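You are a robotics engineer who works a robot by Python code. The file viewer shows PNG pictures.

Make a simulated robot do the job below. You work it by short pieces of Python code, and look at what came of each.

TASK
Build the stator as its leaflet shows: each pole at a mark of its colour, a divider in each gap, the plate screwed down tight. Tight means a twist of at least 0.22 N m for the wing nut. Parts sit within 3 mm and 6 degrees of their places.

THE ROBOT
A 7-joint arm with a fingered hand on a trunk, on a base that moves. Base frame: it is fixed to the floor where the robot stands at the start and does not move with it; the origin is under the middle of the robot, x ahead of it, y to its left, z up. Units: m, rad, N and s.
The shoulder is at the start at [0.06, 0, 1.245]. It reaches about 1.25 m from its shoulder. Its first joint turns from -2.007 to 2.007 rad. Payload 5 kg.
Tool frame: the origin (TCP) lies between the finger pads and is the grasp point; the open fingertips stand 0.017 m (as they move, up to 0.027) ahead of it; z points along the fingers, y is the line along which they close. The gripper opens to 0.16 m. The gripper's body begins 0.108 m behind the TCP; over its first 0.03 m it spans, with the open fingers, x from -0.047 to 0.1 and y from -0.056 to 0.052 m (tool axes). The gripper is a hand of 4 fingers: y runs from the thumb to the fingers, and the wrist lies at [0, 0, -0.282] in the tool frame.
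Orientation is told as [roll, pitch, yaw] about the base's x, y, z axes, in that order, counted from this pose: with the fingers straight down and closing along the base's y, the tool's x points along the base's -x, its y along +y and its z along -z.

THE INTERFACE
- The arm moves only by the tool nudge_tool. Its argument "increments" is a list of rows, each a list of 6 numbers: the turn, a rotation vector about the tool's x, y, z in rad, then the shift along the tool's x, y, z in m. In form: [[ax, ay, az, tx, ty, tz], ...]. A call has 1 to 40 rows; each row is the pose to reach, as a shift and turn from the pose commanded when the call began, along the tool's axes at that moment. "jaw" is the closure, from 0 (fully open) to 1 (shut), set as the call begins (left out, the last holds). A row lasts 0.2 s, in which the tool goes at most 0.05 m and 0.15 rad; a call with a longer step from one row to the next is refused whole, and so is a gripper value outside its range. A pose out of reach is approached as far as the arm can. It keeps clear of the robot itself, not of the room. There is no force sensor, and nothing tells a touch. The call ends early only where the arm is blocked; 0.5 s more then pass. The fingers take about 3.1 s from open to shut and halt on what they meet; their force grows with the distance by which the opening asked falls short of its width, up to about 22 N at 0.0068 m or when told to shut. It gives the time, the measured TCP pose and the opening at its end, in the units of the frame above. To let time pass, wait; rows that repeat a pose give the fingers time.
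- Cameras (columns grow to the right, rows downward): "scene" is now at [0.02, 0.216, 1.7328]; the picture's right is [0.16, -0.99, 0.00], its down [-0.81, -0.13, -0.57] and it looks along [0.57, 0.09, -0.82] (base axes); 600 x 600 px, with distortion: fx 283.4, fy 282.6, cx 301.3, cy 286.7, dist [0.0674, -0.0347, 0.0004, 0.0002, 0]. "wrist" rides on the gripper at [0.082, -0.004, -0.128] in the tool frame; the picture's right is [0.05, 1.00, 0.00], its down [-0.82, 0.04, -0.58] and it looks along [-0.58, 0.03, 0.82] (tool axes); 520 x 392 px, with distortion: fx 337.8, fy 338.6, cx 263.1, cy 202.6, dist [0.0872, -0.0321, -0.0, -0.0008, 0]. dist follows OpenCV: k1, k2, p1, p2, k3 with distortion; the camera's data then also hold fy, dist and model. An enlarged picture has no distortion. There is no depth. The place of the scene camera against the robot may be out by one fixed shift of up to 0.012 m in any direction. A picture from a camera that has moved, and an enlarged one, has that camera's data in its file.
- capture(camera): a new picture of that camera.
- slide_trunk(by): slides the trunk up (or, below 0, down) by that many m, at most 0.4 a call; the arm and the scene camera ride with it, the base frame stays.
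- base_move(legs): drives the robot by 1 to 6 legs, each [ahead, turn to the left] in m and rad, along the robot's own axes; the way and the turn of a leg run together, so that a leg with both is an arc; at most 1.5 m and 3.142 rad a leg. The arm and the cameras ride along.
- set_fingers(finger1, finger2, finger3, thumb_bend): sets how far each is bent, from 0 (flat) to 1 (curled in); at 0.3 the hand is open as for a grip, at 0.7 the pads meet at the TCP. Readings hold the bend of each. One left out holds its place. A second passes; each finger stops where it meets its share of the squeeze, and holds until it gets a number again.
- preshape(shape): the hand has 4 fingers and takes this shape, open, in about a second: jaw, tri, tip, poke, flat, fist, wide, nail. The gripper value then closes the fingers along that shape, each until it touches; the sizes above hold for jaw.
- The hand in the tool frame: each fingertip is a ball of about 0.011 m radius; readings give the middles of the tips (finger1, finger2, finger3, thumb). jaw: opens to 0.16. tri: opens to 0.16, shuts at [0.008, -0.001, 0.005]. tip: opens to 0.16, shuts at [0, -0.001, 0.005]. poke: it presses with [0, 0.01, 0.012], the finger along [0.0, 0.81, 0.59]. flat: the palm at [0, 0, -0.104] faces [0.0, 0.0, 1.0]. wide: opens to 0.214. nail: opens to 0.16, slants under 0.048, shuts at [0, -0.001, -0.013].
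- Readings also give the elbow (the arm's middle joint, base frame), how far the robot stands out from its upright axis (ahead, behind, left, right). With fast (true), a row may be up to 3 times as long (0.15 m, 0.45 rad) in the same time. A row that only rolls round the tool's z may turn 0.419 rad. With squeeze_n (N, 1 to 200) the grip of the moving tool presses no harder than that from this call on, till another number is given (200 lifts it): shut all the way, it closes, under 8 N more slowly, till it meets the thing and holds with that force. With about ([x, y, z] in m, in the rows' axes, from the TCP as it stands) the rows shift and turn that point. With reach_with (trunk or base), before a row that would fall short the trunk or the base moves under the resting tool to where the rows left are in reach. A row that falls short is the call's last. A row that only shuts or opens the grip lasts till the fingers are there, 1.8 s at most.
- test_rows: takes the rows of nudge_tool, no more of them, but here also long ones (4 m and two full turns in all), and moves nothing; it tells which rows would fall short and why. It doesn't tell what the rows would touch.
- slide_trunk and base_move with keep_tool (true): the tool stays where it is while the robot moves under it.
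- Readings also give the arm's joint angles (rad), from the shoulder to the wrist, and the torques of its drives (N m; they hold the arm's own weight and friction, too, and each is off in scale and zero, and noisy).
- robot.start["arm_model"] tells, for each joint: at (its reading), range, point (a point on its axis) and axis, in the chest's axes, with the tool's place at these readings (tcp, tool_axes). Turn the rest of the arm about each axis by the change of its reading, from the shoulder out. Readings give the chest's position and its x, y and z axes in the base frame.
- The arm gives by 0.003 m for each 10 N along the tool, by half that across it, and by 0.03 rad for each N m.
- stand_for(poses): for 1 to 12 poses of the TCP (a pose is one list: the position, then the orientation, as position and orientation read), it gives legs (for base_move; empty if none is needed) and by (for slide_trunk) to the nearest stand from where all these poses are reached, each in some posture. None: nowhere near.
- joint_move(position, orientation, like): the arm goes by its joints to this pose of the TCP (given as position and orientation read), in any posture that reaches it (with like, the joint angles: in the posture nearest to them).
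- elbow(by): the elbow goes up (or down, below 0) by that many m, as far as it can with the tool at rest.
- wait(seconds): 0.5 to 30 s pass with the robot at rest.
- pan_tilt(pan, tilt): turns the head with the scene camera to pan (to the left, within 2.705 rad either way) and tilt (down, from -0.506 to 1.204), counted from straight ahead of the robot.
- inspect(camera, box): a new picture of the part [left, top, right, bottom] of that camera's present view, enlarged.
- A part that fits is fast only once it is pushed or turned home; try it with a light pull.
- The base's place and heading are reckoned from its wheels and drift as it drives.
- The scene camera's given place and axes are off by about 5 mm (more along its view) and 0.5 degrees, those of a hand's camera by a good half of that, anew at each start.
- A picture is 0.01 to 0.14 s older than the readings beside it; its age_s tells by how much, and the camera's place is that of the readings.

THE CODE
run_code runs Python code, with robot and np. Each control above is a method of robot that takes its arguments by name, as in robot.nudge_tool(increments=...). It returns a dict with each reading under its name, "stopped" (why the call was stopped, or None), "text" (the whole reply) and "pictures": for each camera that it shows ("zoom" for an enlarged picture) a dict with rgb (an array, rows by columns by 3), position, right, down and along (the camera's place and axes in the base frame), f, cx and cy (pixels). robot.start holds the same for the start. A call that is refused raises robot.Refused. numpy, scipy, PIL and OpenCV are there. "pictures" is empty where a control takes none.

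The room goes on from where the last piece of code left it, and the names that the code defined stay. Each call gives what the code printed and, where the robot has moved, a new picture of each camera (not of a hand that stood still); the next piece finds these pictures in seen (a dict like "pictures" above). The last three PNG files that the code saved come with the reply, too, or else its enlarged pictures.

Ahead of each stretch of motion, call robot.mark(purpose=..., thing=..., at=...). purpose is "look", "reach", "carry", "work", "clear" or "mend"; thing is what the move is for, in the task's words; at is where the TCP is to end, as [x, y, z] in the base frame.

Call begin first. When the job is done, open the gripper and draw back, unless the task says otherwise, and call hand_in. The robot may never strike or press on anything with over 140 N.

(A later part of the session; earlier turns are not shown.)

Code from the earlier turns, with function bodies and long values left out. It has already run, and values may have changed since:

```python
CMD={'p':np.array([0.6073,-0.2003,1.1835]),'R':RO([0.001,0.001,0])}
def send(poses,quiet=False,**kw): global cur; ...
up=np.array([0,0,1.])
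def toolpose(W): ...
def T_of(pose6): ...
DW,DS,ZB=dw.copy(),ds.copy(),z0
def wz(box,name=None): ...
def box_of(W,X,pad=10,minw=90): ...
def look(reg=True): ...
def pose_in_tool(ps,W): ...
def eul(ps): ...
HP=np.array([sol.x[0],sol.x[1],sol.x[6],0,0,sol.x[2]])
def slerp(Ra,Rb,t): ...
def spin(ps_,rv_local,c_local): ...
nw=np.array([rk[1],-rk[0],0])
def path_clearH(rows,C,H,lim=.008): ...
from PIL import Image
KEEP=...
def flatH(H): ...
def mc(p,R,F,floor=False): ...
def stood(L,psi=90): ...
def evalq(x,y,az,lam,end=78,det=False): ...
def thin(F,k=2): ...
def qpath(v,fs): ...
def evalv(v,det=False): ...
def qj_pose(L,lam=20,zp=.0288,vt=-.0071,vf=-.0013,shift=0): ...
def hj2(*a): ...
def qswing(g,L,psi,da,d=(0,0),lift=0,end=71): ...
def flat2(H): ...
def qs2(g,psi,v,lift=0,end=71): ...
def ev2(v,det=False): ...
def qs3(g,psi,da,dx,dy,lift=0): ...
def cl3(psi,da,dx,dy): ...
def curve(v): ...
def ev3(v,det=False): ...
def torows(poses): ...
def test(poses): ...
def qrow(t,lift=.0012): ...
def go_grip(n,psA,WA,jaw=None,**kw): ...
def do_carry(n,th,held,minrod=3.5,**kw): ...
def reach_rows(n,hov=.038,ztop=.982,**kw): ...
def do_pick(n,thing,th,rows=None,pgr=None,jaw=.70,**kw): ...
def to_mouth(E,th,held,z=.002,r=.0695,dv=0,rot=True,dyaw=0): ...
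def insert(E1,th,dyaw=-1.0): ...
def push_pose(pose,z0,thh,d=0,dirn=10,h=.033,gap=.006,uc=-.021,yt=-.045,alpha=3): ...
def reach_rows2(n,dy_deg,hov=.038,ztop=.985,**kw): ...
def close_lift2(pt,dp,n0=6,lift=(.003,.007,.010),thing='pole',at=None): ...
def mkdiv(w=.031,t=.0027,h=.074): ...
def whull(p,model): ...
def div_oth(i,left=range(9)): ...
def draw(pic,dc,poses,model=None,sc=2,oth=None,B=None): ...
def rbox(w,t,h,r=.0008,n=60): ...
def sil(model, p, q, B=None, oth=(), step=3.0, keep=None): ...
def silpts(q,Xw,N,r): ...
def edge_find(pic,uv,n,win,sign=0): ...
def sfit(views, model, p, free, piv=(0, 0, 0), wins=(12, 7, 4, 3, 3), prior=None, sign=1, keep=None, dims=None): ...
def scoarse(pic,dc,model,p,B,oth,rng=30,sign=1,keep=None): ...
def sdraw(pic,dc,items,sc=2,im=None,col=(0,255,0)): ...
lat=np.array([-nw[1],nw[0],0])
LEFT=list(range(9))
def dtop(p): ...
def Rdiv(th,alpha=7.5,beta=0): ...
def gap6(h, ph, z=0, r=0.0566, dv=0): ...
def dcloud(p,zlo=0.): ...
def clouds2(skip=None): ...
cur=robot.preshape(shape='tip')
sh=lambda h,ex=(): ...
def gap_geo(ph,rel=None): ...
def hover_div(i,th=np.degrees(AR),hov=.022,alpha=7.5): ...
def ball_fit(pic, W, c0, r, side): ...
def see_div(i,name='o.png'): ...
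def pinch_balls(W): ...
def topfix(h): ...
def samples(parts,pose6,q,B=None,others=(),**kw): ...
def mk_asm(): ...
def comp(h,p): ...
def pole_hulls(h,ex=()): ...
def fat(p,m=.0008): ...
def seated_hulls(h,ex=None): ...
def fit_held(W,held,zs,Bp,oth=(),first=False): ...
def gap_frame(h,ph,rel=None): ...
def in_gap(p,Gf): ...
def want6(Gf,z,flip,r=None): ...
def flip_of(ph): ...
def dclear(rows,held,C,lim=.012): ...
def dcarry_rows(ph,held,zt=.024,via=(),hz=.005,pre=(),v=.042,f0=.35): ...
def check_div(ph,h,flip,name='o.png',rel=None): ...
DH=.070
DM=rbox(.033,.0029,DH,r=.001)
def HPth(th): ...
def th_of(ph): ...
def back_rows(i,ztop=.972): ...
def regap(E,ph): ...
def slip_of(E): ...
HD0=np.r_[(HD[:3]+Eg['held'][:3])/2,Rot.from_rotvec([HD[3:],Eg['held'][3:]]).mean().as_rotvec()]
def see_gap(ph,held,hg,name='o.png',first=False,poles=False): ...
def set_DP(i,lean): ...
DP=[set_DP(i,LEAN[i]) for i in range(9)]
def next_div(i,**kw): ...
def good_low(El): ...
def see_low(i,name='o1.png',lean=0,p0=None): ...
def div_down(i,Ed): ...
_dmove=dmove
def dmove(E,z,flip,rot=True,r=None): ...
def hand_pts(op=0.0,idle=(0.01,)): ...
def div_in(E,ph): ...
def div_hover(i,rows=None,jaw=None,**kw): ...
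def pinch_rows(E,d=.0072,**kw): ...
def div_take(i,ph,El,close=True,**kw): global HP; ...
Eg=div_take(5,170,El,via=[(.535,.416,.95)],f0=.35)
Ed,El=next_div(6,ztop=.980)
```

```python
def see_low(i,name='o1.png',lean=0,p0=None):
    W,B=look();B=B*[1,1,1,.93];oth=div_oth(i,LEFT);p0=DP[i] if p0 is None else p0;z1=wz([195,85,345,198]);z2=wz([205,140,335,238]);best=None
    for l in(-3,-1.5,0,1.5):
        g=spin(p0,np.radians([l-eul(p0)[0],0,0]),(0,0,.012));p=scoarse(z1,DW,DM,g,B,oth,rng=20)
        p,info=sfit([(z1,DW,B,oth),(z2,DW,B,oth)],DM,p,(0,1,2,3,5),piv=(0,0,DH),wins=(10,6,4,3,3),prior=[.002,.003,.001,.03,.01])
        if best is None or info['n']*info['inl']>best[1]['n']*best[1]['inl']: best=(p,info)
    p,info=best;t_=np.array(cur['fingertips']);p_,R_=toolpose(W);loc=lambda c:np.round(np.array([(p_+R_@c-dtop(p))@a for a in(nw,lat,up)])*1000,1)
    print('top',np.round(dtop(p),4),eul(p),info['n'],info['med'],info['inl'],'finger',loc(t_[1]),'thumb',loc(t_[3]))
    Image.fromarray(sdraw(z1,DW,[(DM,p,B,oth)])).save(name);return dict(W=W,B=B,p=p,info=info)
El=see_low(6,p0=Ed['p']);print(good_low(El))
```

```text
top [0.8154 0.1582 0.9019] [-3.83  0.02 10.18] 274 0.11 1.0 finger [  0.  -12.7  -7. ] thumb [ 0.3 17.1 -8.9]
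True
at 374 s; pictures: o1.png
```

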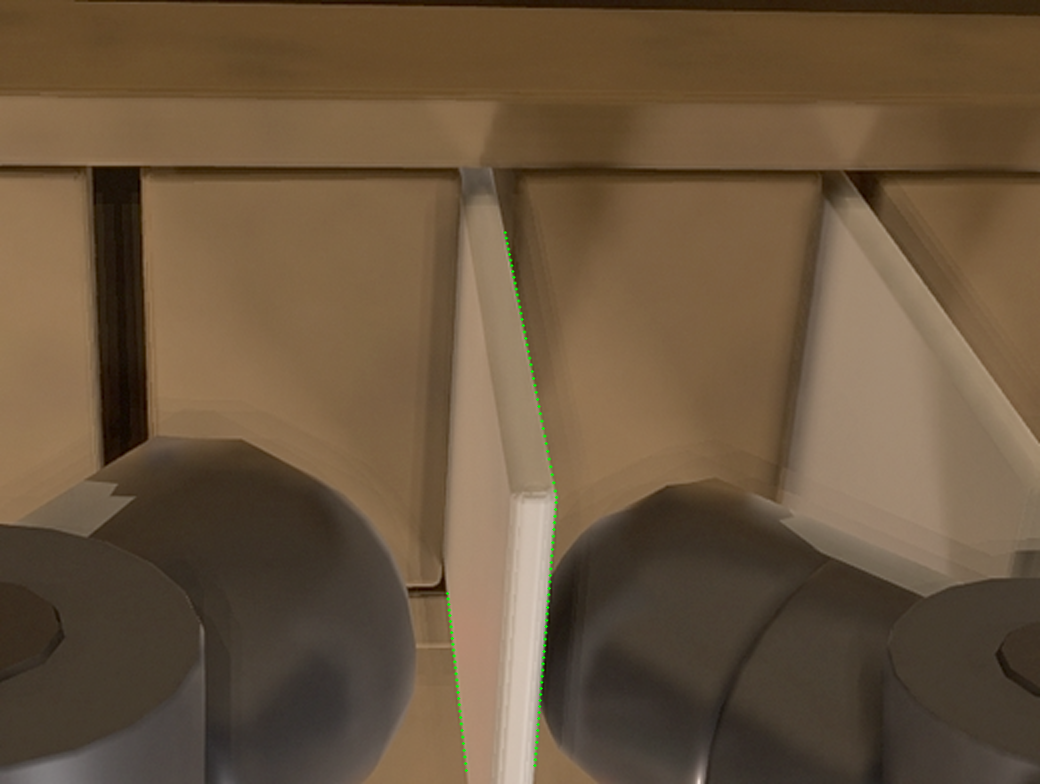

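```python
def div_take(i,ph,El,close=True,**kw):
    global HP
    pg=CMD['p'].copy();Rg=CMD['R'].copy()
    R,t=T_of(pose_in_tool(El['p'],El['W']));top=t+R@[0,0,DH];R0,t0=T_of(HD0);top0=t0+R0@[0,0,DH];held=HD0.copy();held[:3]+=(top-top0+[0,0,-.0012])*[1,0,1]
    over=(top-top0)[1]-np.radians(eul(El['p'])[0]+2.8)*.058;s=-lat*np.clip(over,0,.003);print('relief',round(np.clip(over,0,.003)*1000,1))
    keepHP=HP;HP=HPth(th_of(ph));rows,pe=dcarry_rows(ph,held,pre=[(pg+s+up*.004,Rg,.008),(pg+s+up*.050,Rg,.018)],**dict(dict(v=.036),**kw));HP=keepHP
    C=clouds2(i);a=dclear(rows,held,C);b=path_clearH(rows,C,hand_pts(0.0,(.01,.26)),.012);r=test(rows);print(len(rows),a,b,r)
    if not r.startswith('every') or any(v[0]<6.5 and v[1]<len(rows)-3 for v in a.values()) or any(v[0]<6 and v[1]>2 for v in b.values()): print('not going');return None
    if close:
        send([(pg,Rg)]*3,jaw=1.0,squeeze_n=5,quiet=True);print(cur['time_s'],cur['fingertips'],cur['opening'])
        t_=np.array(cur['fingertips'])
        if t_[1,1]-t_[3,1]>.0245: print('not yet shut');return None
    LEFT.remove(i);robot.mark(purpose='carry',thing='divider',at=[float(v) for v in pe-up*.05]);send(rows,quiet=True);print(cur['time_s'],cur['fingertips'])
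    return see_gap(ph,held,HPth(th_of(ph)),first=True)
Eg=div_take(6,210,El,f0=.35)
```

```text
relief 3.0
19 {'poles': (np.float64(4.0), 18)} {'f2/D7': (4.4, 0)} every row is in reach
375.4 [[0.0308, 0.1089, -0.0031], [-0.0001, 0.0106, 0.0059], [-0.03, 0.1128, -0.0042], [-0.0006, -0.0108, 0.0022]] 0.0007
379.9 [[0.0306, 0.0996, 0.0017], [-0.0003, 0.0073, 0.0057], [-0.0299, 0.1006, 0.0019], [0.0001, -0.0102, 0.0023]]
housing [0.543  0.4606 0.8924] 29.68 296 0.13  gap [4.1 5.  4.5 3.8 1.6] r in 39.4
 divider (238, 0.15, 0.96) outer [74.7 -3.5  1.5] inner [41.7 -3.4  1.8] top [58.7 -0.9 71.6] | as held: outer [75.8 -1.3  1.6] inner [42.8 -1.4  1.6]
at 380 s; pictures: scene, wrist, o.png
```

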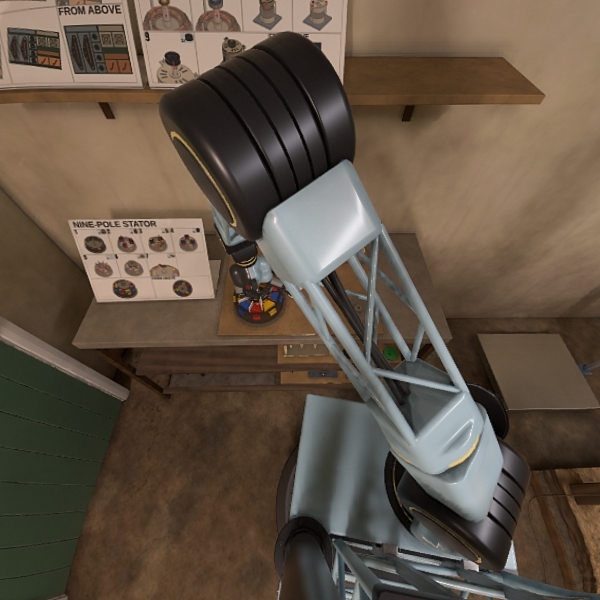

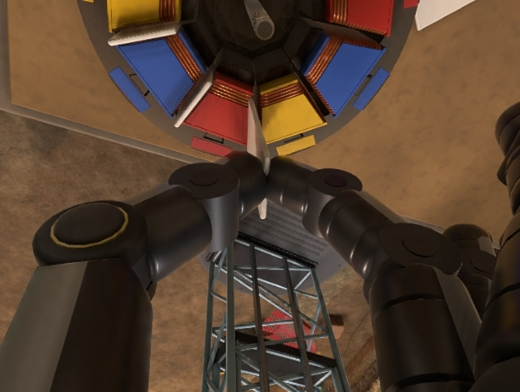

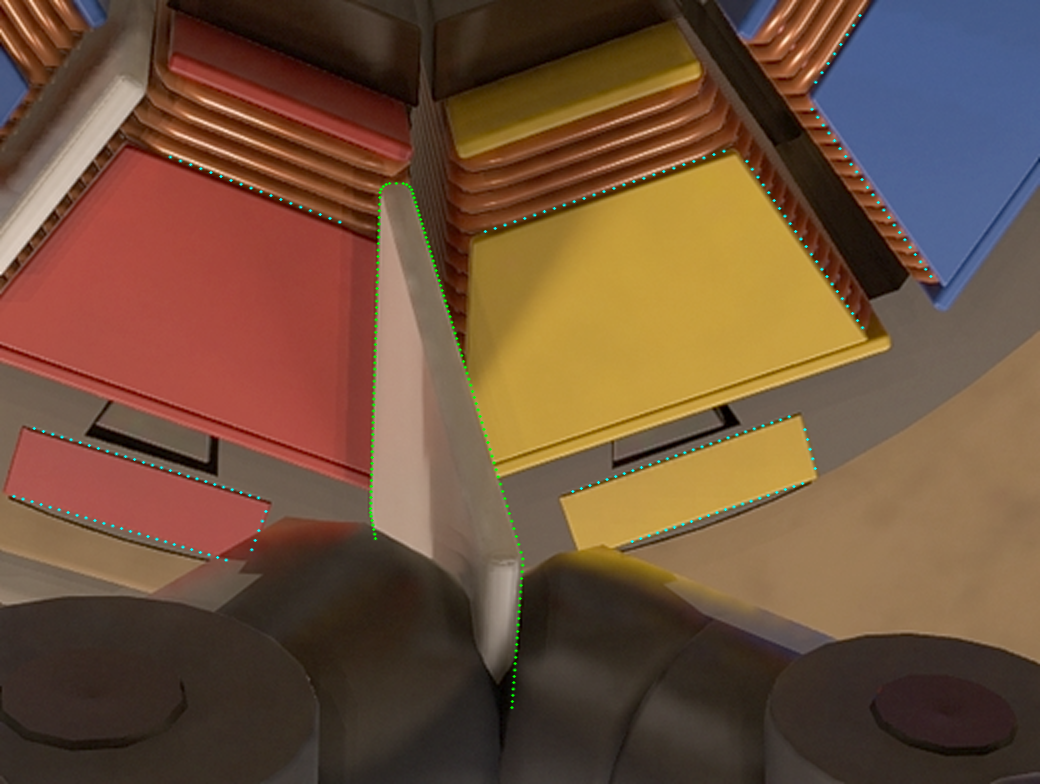

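```python
pg,Rg=_dmove(Eg,2.8,1);p0_=CMD['p'].copy();d=pg-p0_
send([(p0_+d*[.7,.7,1]+up*.0005,slerp(CMD['R'],Rg,.7)),(pg,Rg)],quiet=True);print(cur['fingertips'])
Eg2=see_gap(210,Eg['held'],Eg['h'],first=True)
```

```text
move mm [ 1.9 -0.1  1.2] [-2.  -0.6  0.1]
[[0.0306, 0.0996, 0.0017], [-0.0003, 0.0073, 0.0057], [-0.0299, 0.1006, 0.0019], [0.0001, -0.0102, 0.0023]]
housing [0.5424 0.4589 0.8912] 29.73 151 0.1  gap [4.1 5.  4.5 3.8 1.6] r in 39.4
 divider (223, 0.13, 0.98) outer [73.2 -0.3  4.8] inner [40.2 -0.1  4.7] top [56.5  0.5 74.7] | as held: outer [73.1 -0.2  4.9] inner [40.1 -0.1  4.8]
at 381 s; pictures: scene, wrist, o.png
```

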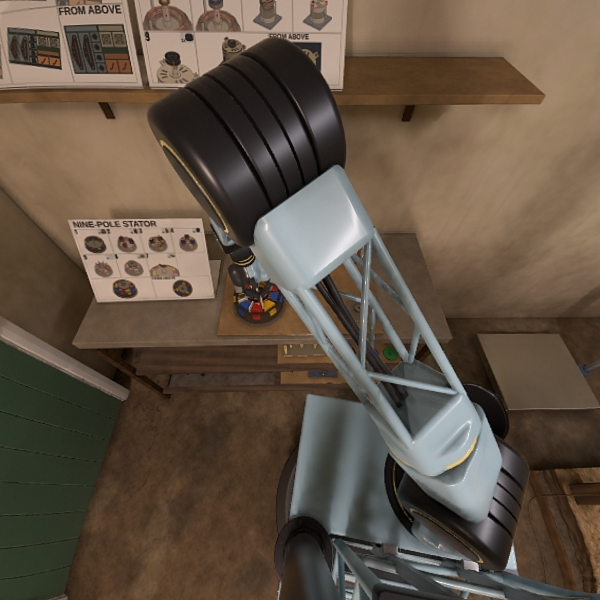

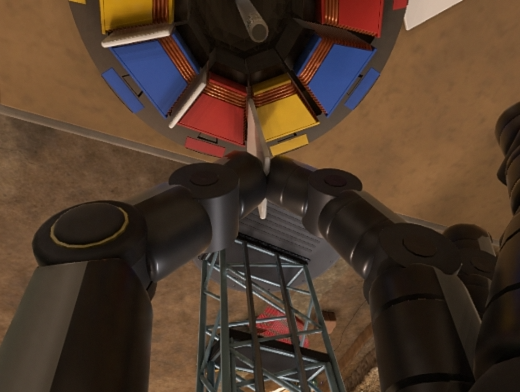

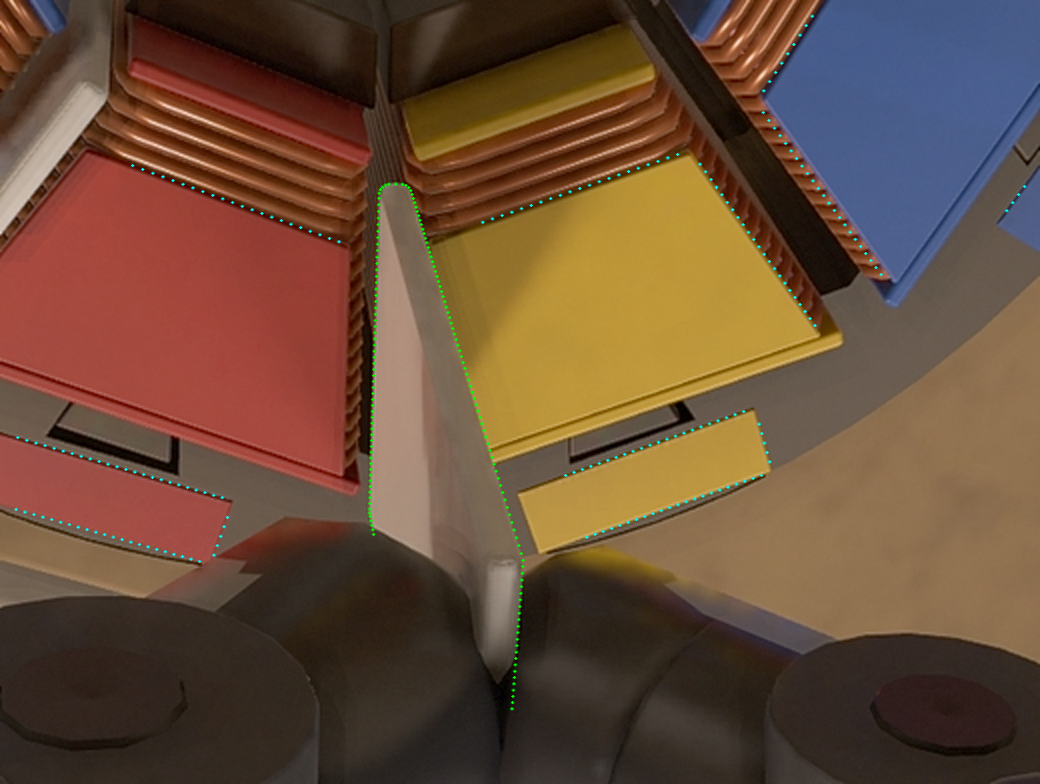

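```python
E3,ok=div_in(Eg2,210)
```

```text
move mm [ -0.3  -0.4 -12.7] [0. 0. 0.]
housing [0.5417 0.4599 0.891 ] 29.65 245 0.21  gap [4.1 5.  4.5 3.8 1.6] r in 39.4
 divider  outer [75.   0.6 -9.3] inner [42.   0.7 -9.4] top [58.2  1.3 60.7] | as held: outer [75.   0.6 -9.3] inner [42.   0.7 -9.4]
 slip of top corners mm [[0.0, -0.0], [0.0, -0.0]] 111 0.17 0.96
 thumb at 62.8 to -46.8
move mm [  0.9   1.2 -37.5] [0. 0. 0.]
housing [0.5428 0.4588 0.8922] 29.44 173 0.18  gap [4.1 5.  4.5 3.8 1.6] r in 39.4
 divider  outer [ 73.8  -1.2 -46.1] inner [ 40.8  -1.3 -46.2] top [57.1 -0.6 23.8] | as held: outer [ 73.8  -1.2 -46.1] inner [ 40.8  -1.3 -46.2]
 slip of top corners mm [[0.1, 0.1], [-0.1, 0.0]] 117 0.14 0.97
[[0.0294, 0.1212, -0.0124], [-0.0006, 0.0148, 0.0067], [-0.0303, 0.1223, -0.0126], [-0.0004, -0.0149, 0.0032]]
seated divider 210 top (r,v,z over poles) [58.2  0.4  8.2] rot [-0.4  0.   0.5] 72 0.13 1.0 [ 0.95  0.26  1.59 16.83  2.57]
at 385 s; pictures: scene, wrist, o1.png, o2.png, o.png
```

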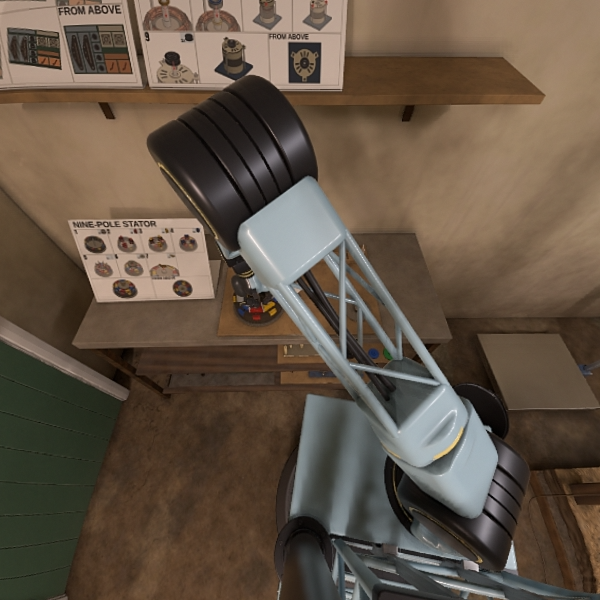

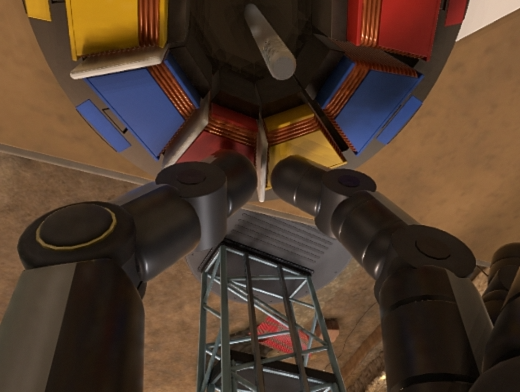

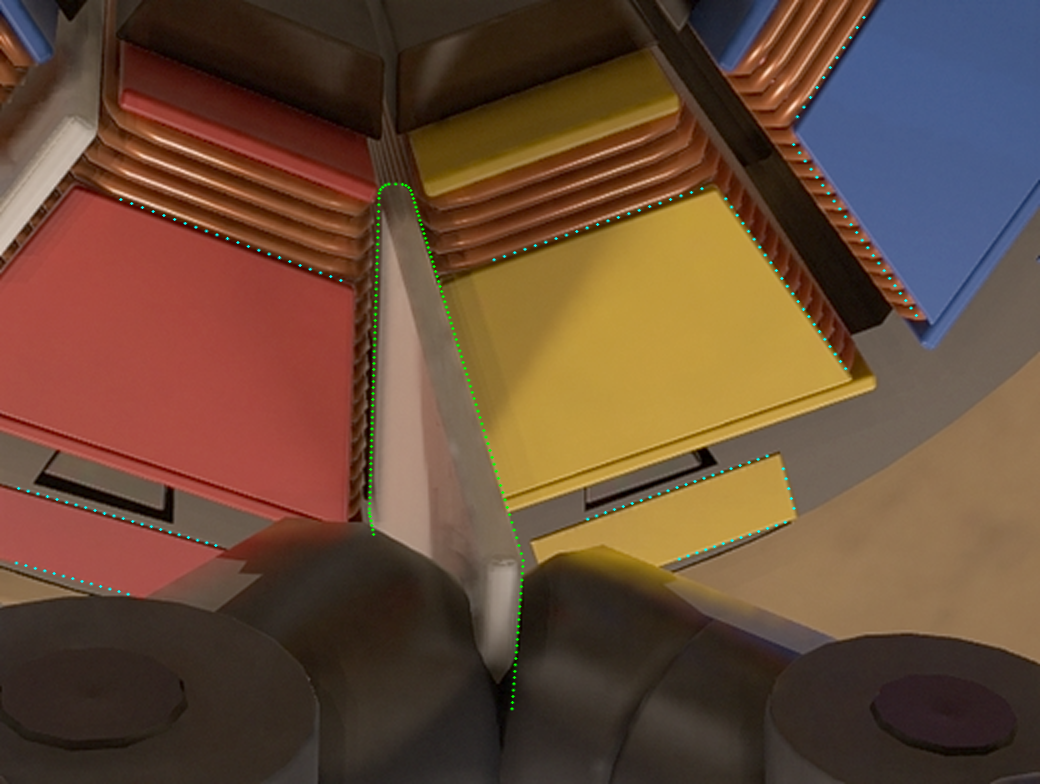

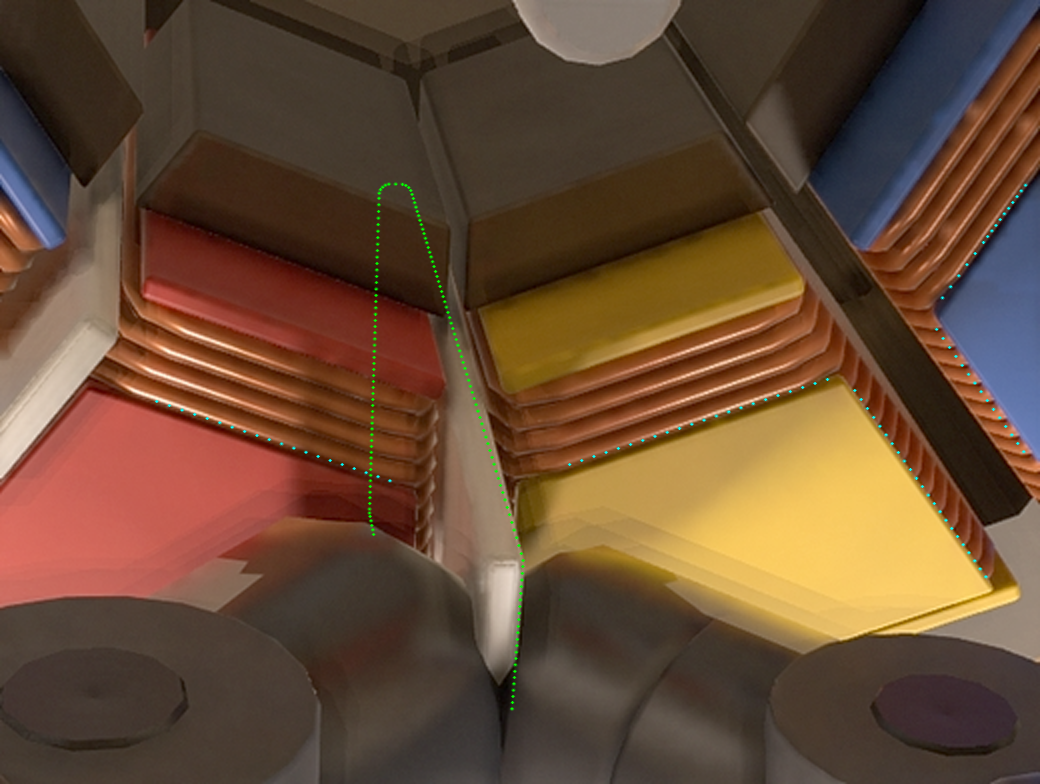

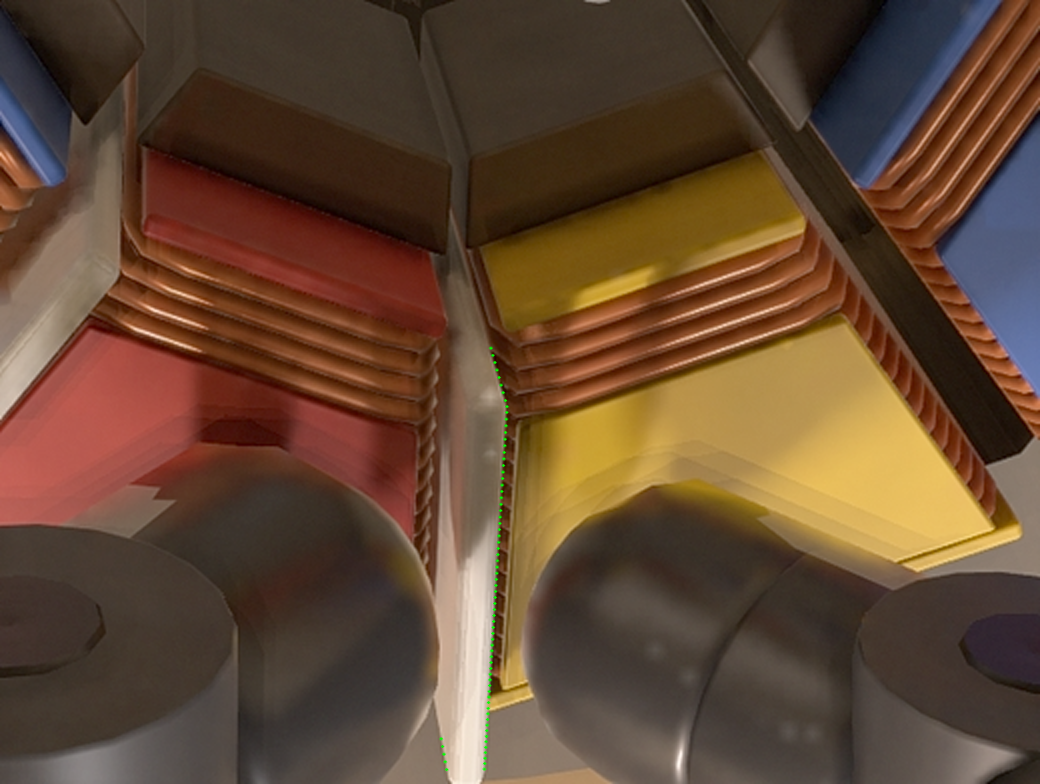

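```python
DP[7]=set_DP(7,1.8);Ed=div_hover(7,ztop=.976)
_pr=pinch_rows
def pinch_rows(E,d=.0072,**kw):
    rows=_pr(E,d=d,**kw);s=(rows[2][0]-CMD['p'])@lat;return [(p-lat*s*.25,R) for p,R in rows]
if Ed is not None and abs(eul(Ed['p'])[0])<3.9 and np.linalg.norm(dtop(Ed['p'])-dtop(DP[7]))<.005: El=div_down(7,Ed);print(good_low(El))
```

```text
15 {'thumb/poles': (7.5, 0), 'thumb/G210': (7.3, 0), 'f2/G210': (8.8, 0)} every row is in reach
D7 top [0.8226 0.1257 0.9035] vs model [ 1.4 -0.4  0.5] [ 1.42  0.   10.06] 288 0.12 0.99 | finger [ 0.  14.   6.6] [ -3.4 -12.2  17.9] thumb [  0.  -16.5   7. ] [-3.5 18.  13.5] 0.34 0.59
 neighbour at 29.3 lean 2.87 108 0.08
to edge [  3.6  -0.4 -17.2] slant 1.6 -7.4
[[0.0296, 0.1255, -0.0145], [-0.0004, 0.0139, 0.0061], [-0.0291, 0.1248, -0.0153], [-0.0004, -0.0149, 0.0032]]
top [0.8207 0.1292 0.9034] [-1.71  0.   10.11] 220 0.12 1.0 finger [  0.6 -14.5  -5.8] thumb [ 0.5 14.4 -6.7]
True
at 390 s; pictures: scene, wrist, o.png, o1.png
```

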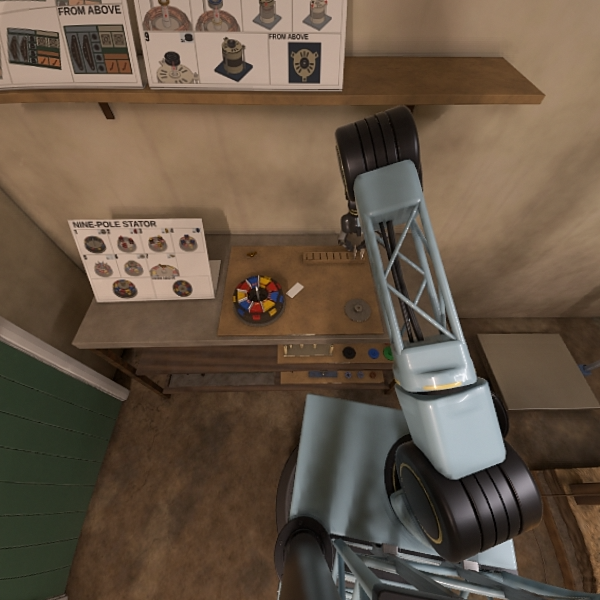

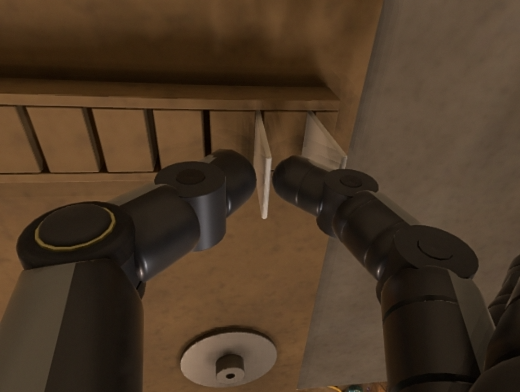

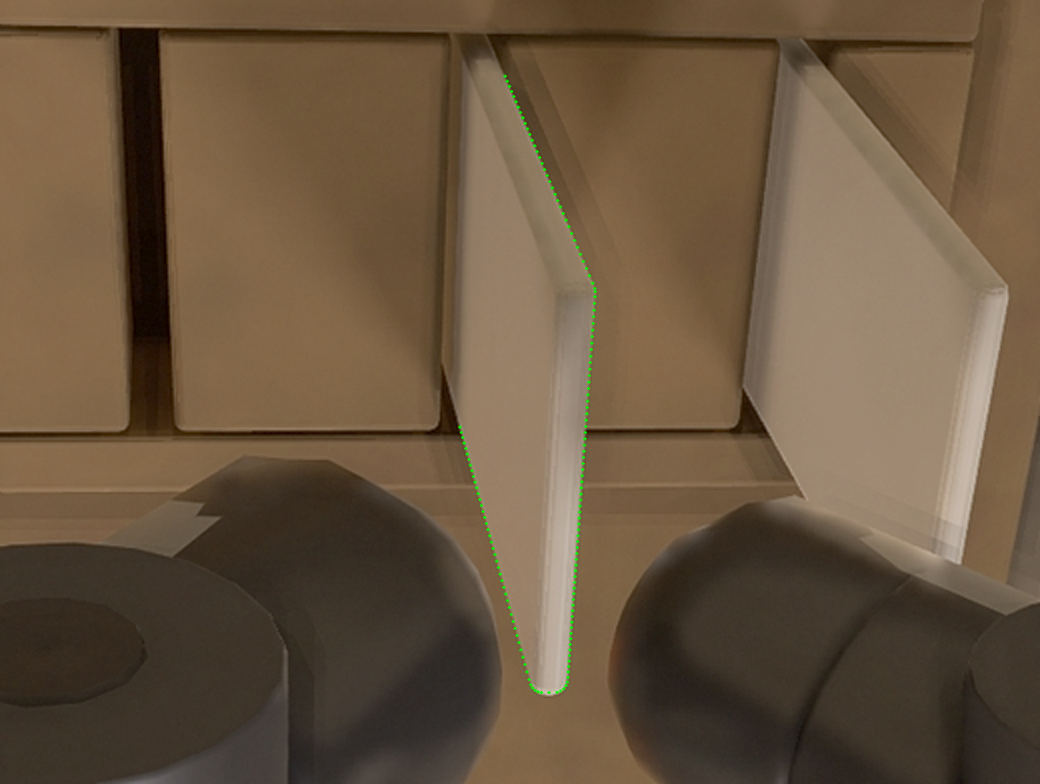

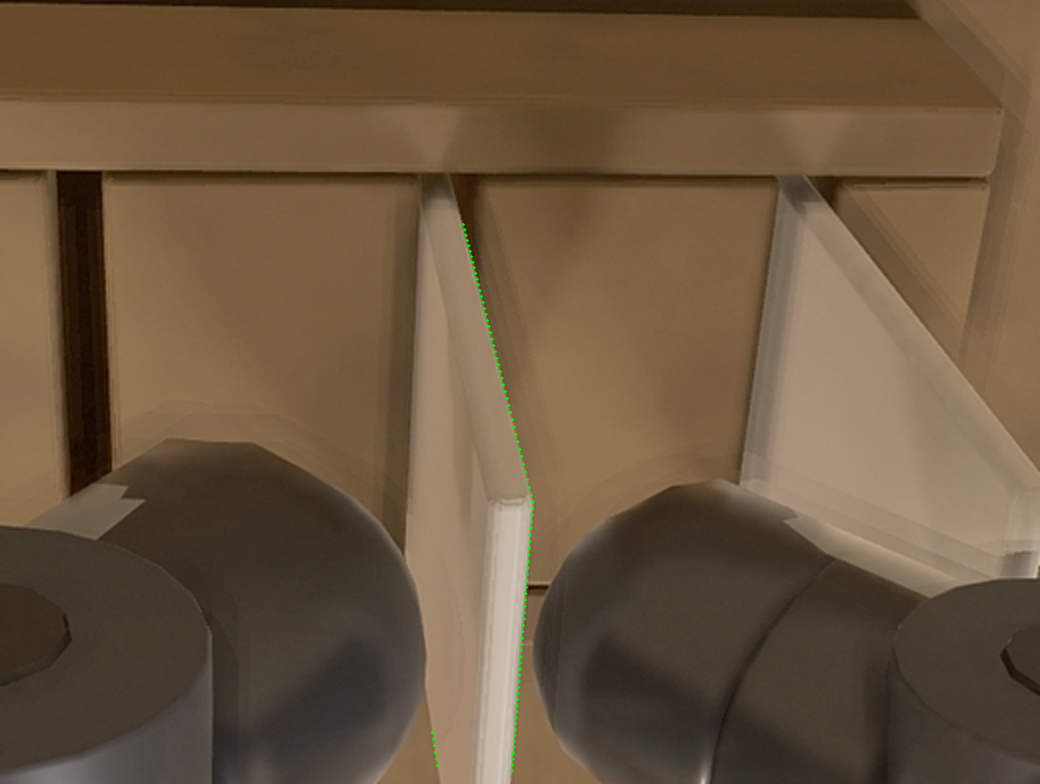

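```python
pg=CMD['p'].copy();Rg=CMD['R'].copy();send([(pg,Rg)]*3,jaw=.993,quiet=True);print(cur['time_s'],cur['fingertips'],cur['opening'],cur['bend'])
z2=wz([225,140,305,200]);Image.fromarray(z2['rgb']).resize((1040,784),Image.LANCZOS).save('a.png')
```

```text
391.0 [[0.0294, 0.111, -0.0046], [-0.0007, 0.0091, 0.006], [-0.0304, 0.109, -0.0036], [-0.0001, -0.0133, 0.0038]] 0.0002 [0.14, 0.7, 0.15, 0.69]
at 391 s; pictures: scene, wrist, a.png
```

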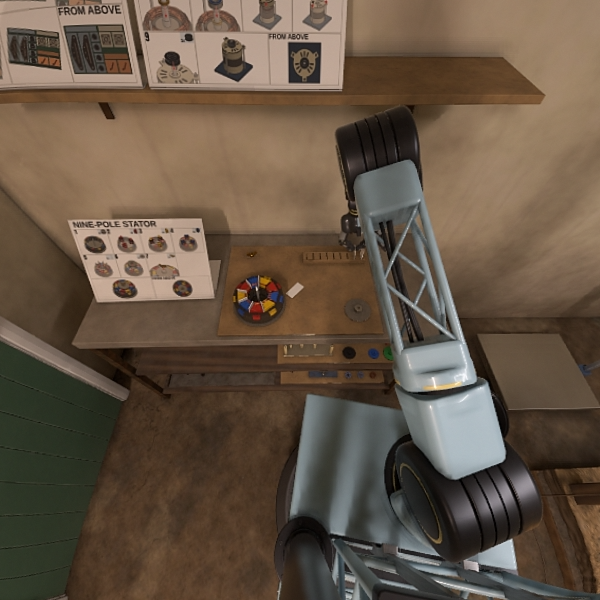

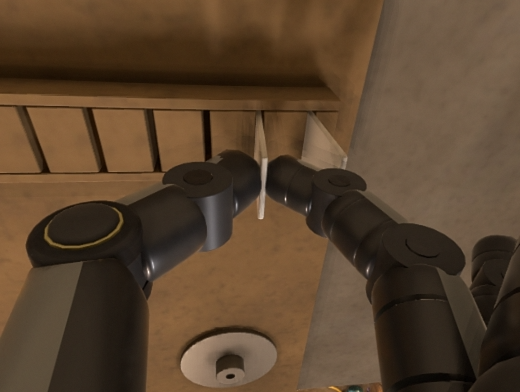

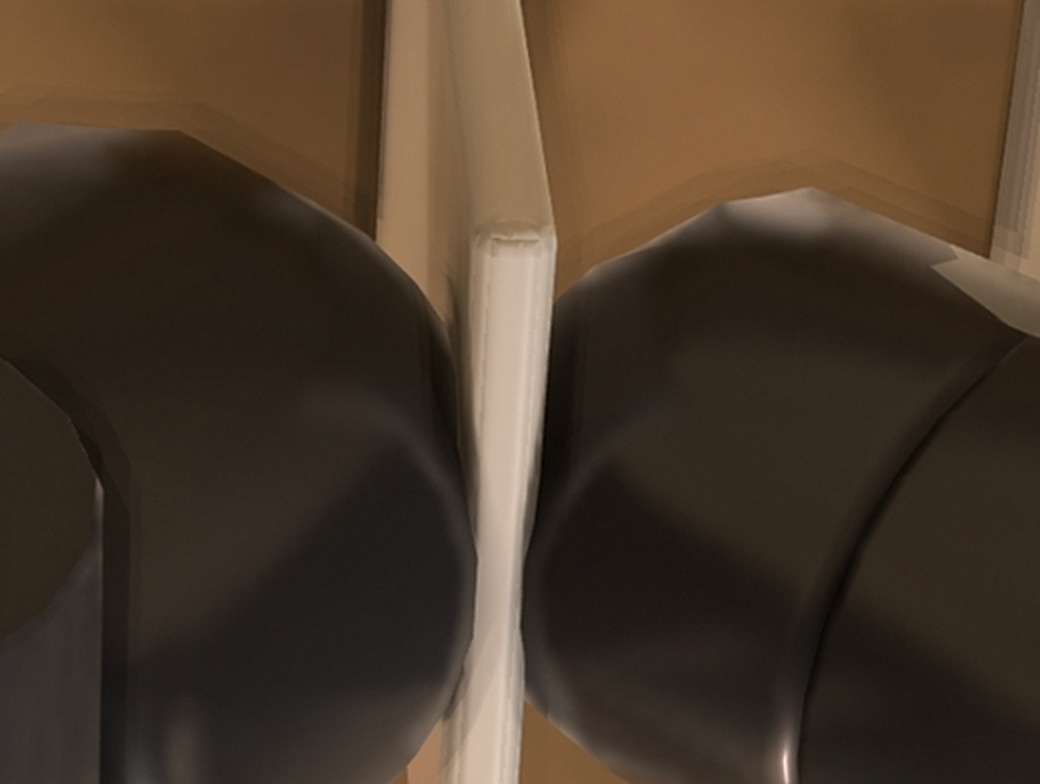

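```python
Eg=div_take(7,250,El,close=False,f0=.35)
```

```text
relief 0.3
18 {'poles': (np.float64(4.1), 17)} {'f2/D8': (4.7, 0)} every row is in reach
395.2 [[0.0301, 0.1045, -0.0001], [-0.0007, 0.0091, 0.006], [-0.0302, 0.1, 0.001], [-0.0001, -0.0133, 0.0038]]
housing [0.5411 0.4597 0.8922] 29.72 307 0.13  gap [4.6 5.5 4.4 3.7 1.5] r in 39.9
 divider (256, 0.32, 0.93) outer [75.  -1.1  1.3] inner [42.  -0.8  1.3] top [58.4 -1.3 71.3] | as held: outer [75.7 -1.1  2.5] inner [42.7 -1.   2.3]
at 395 s; pictures: scene, wrist, o.png
```

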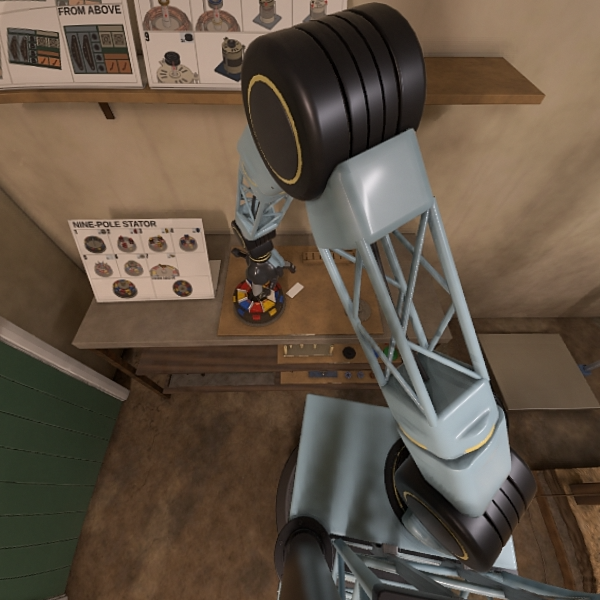

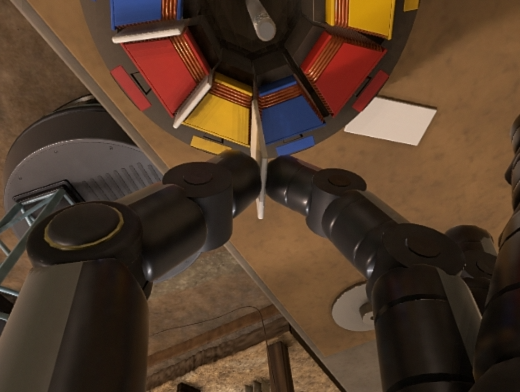

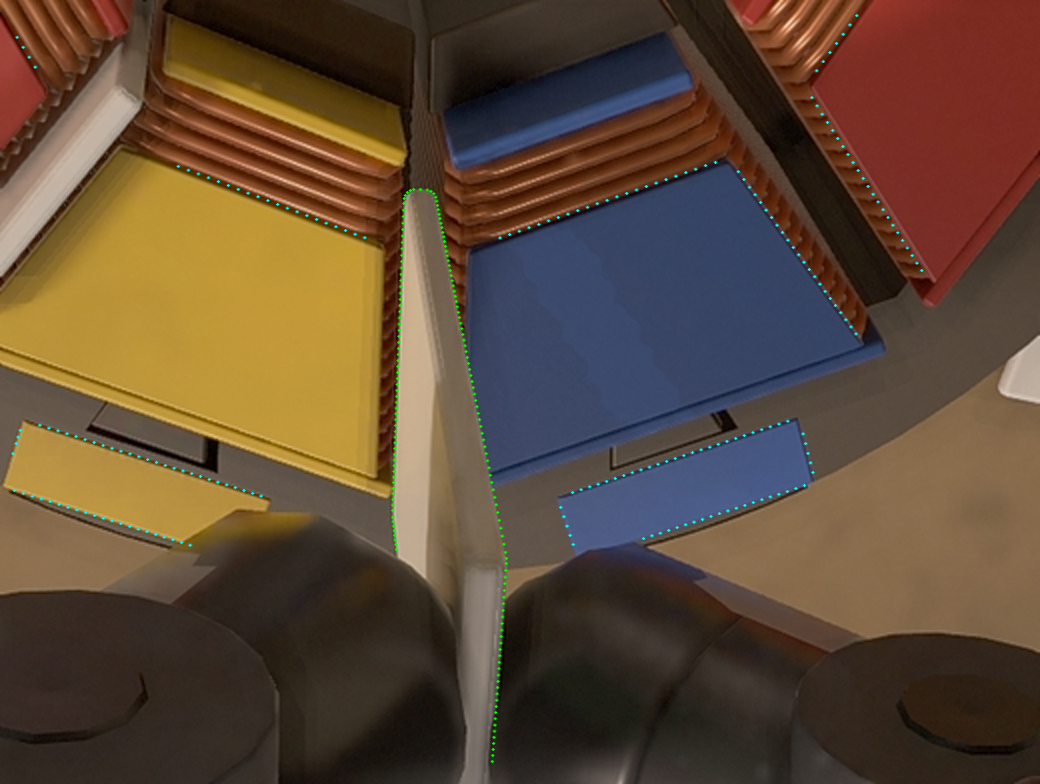

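```python
KEEP['fallenW']=dict(W=Eg['W'],h=Eg['h'],z=[wz([335,80,450,167])])
E3,ok=div_in(Eg,250)
```

```text
move mm [ 1.3  0.7 -9.3] [0. 0. 0.]
housing [0.5403 0.4582 0.8906] 29.71 125 0.13  gap [4.6 5.5 4.4 3.7 1.5] r in 39.9
 divider  outer [72.8  0.6 -6.1] inner [39.8  0.9 -6.1] top [56.3  0.4 63.9] | as held: outer [72.8  0.6 -6.1] inner [39.8  0.9 -6.1]
 slip of top corners mm [[0.1, -0.0], [-0.1, 0.6]] 104 0.34 0.93
 thumb at 63.5 to -47
move mm [ -1.1  -0.7 -40.9] [0. 0. 0.]
housing [0.5416 0.4593 0.8907] 29.62 188 0.16  gap [4.6 5.5 4.4 3.7 1.5] r in 39.9
 divider  outer [ 74.6  -1.3 -48.1] inner [ 41.6  -1.  -48.1] top [58.1 -1.5 21.9] | as held: outer [ 74.6  -1.3 -48.1] inner [ 41.6  -1.  -48.1]
 slip of top corners mm [[0.6, 0.3], [0.2, 0.5]] 72 0.27 0.92
[[0.0297, 0.1207, -0.0122], [0.0003, 0.014, 0.0071], [-0.0304, 0.1183, -0.0099], [-0.0005, -0.0157, 0.0041]]
seated divider 250 top (r,v,z over poles) [57.7 -0.3  9.2] rot [-0.4  0.   0.3] 73 0.14 0.97 [ 1.1   0.22  1.79 11.42  3.08]
at 400 s; pictures: scene, wrist, o1.png, o2.png, o.png
```

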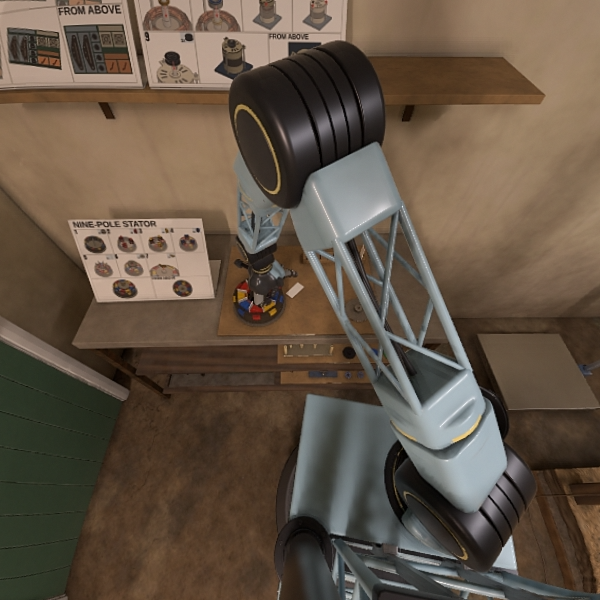

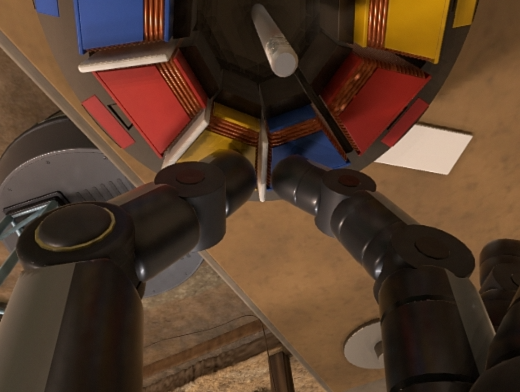

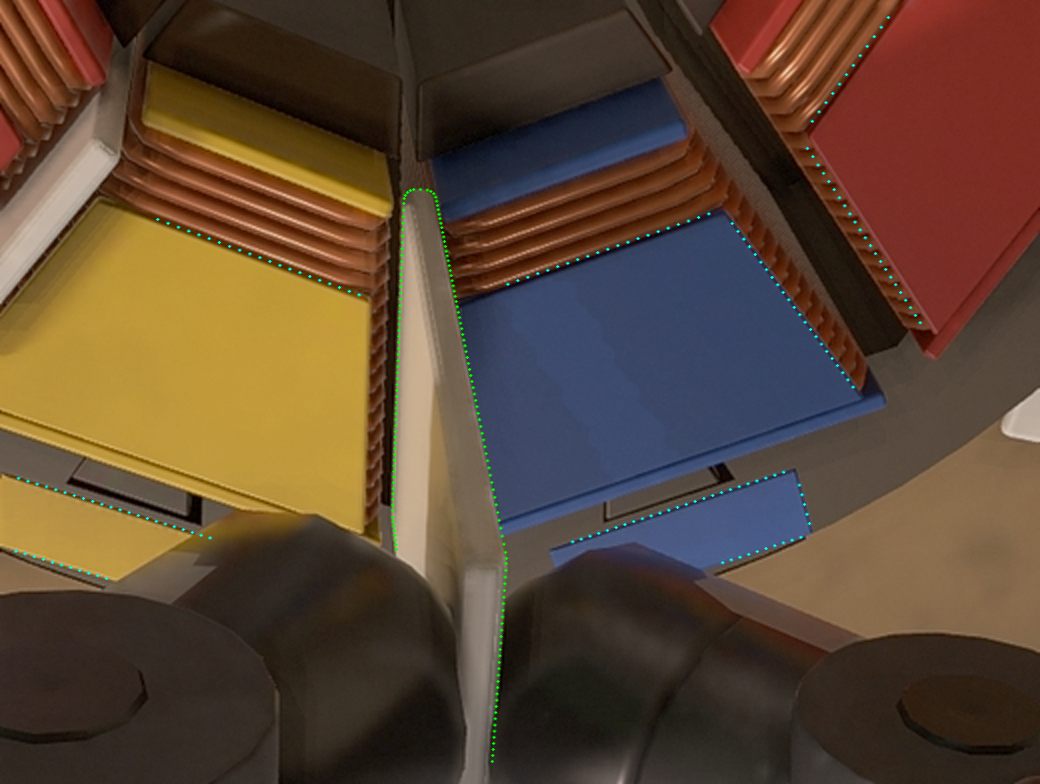

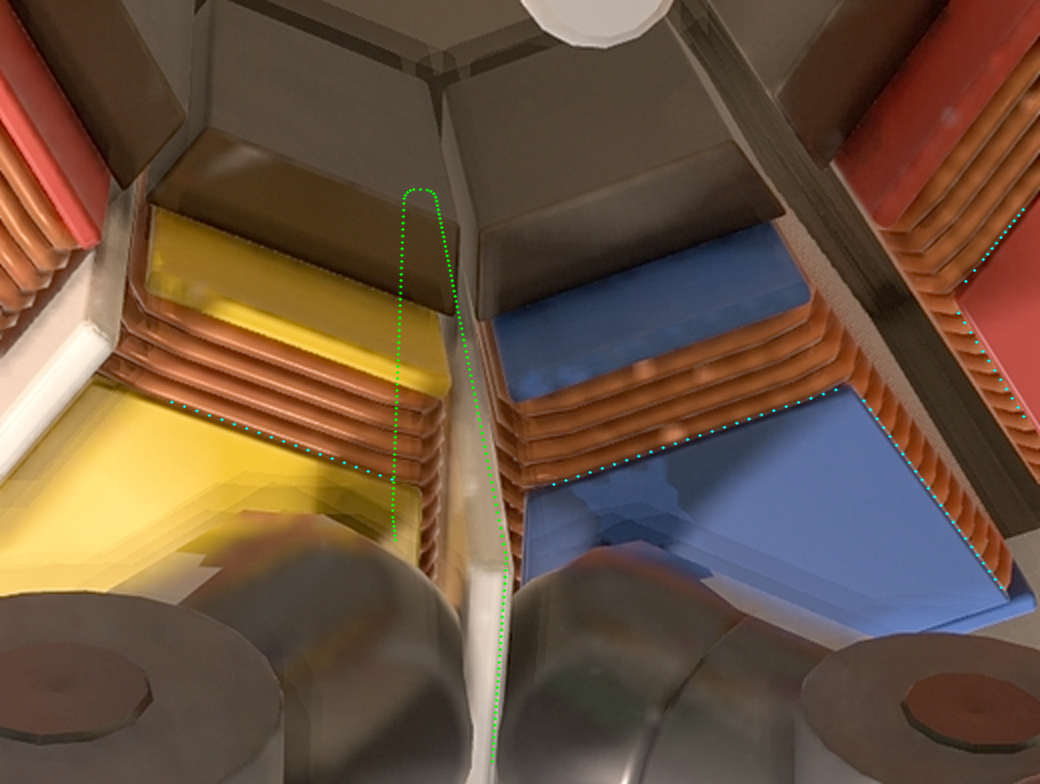

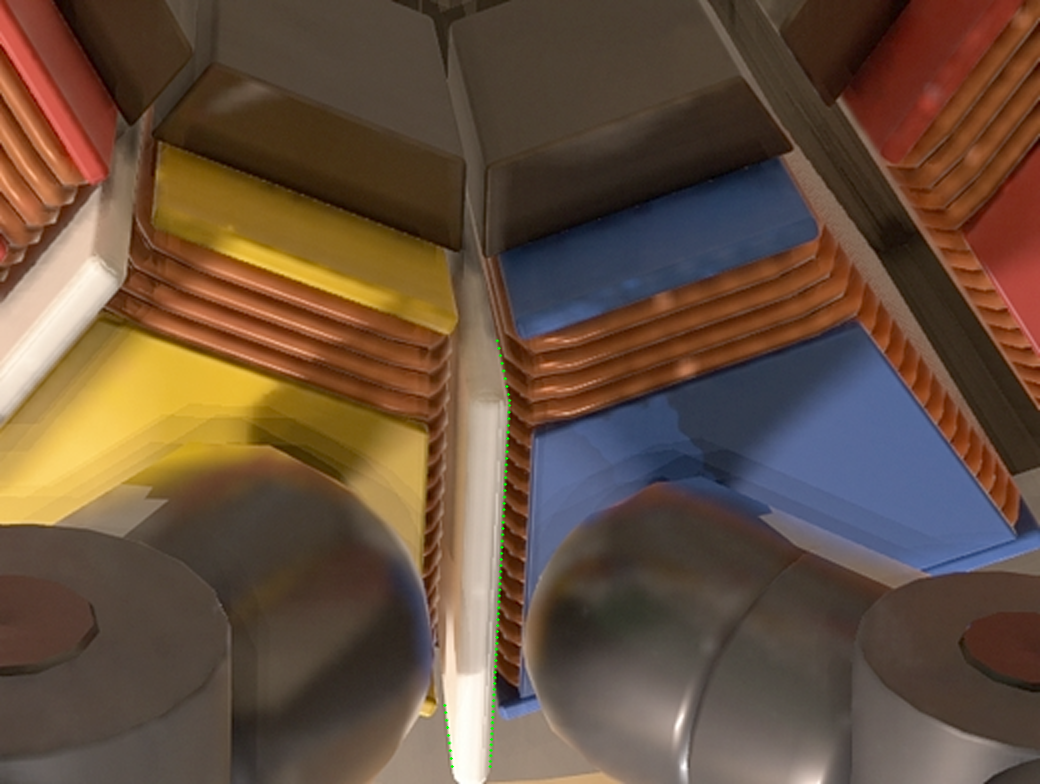

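```python
def dmove(E,z,flip,rot=True,r=None):
    pg,Rg=_dmove(E,z,flip,rot,r);pg=pg.copy();d=(pg-CMD['p'])[:2];n=np.linalg.norm(d);pg[:2]=CMD['p'][:2]+d*max(n-.0007,n*.45)/max(n,1e-9);return pg,Rg
Ed,El=next_div(8,ztop=.974);print(El is not None and good_low(El))
if Ed is not None:
    W=El['W'];X=np.array([[.574+.05*np.cos(a),.095+.05*np.sin(a),ZB+z] for a in np.arange(0,6.3,.4) for z in(0,.02)]);KEEP['plate2']=dict(W=W,z=[wz(box_of(W,X,pad=6))])
```

```text
15 {'thumb/poles': (8.0, 0), 'thumb/G250': (8.7, 0), 'f2/poles': (9.9, 0), 'f2/G250': (7.4, 0)} every row is in reach
D8 top [0.8274 0.0969 0.9037] vs model [ 1.  -0.6  0.8] [ 2.77  0.   10.07] 293 0.11 0.99 | finger [ 0.  13.5  7.2] [ -1.9 -12.   16.4] thumb [  0.  -16.4   2.5] [-1.9 18.3 17.3] 0.49 0.74
to edge [  2.1  -0.9 -16.4] slant 3.4 -7.4
[[0.0303, 0.1239, -0.0136], [0.0003, 0.014, 0.0071], [-0.0301, 0.1253, -0.0152], [-0.0005, -0.0157, 0.0041]]
top [0.8253 0.1011 0.9034] [-2.    0.   10.12] 272 0.09 0.99 finger [  0.2 -13.7  -5.7] thumb [-0.7 16.1 -6.5]
True
at 404 s; pictures: scene, wrist, o.png, o1.png
```

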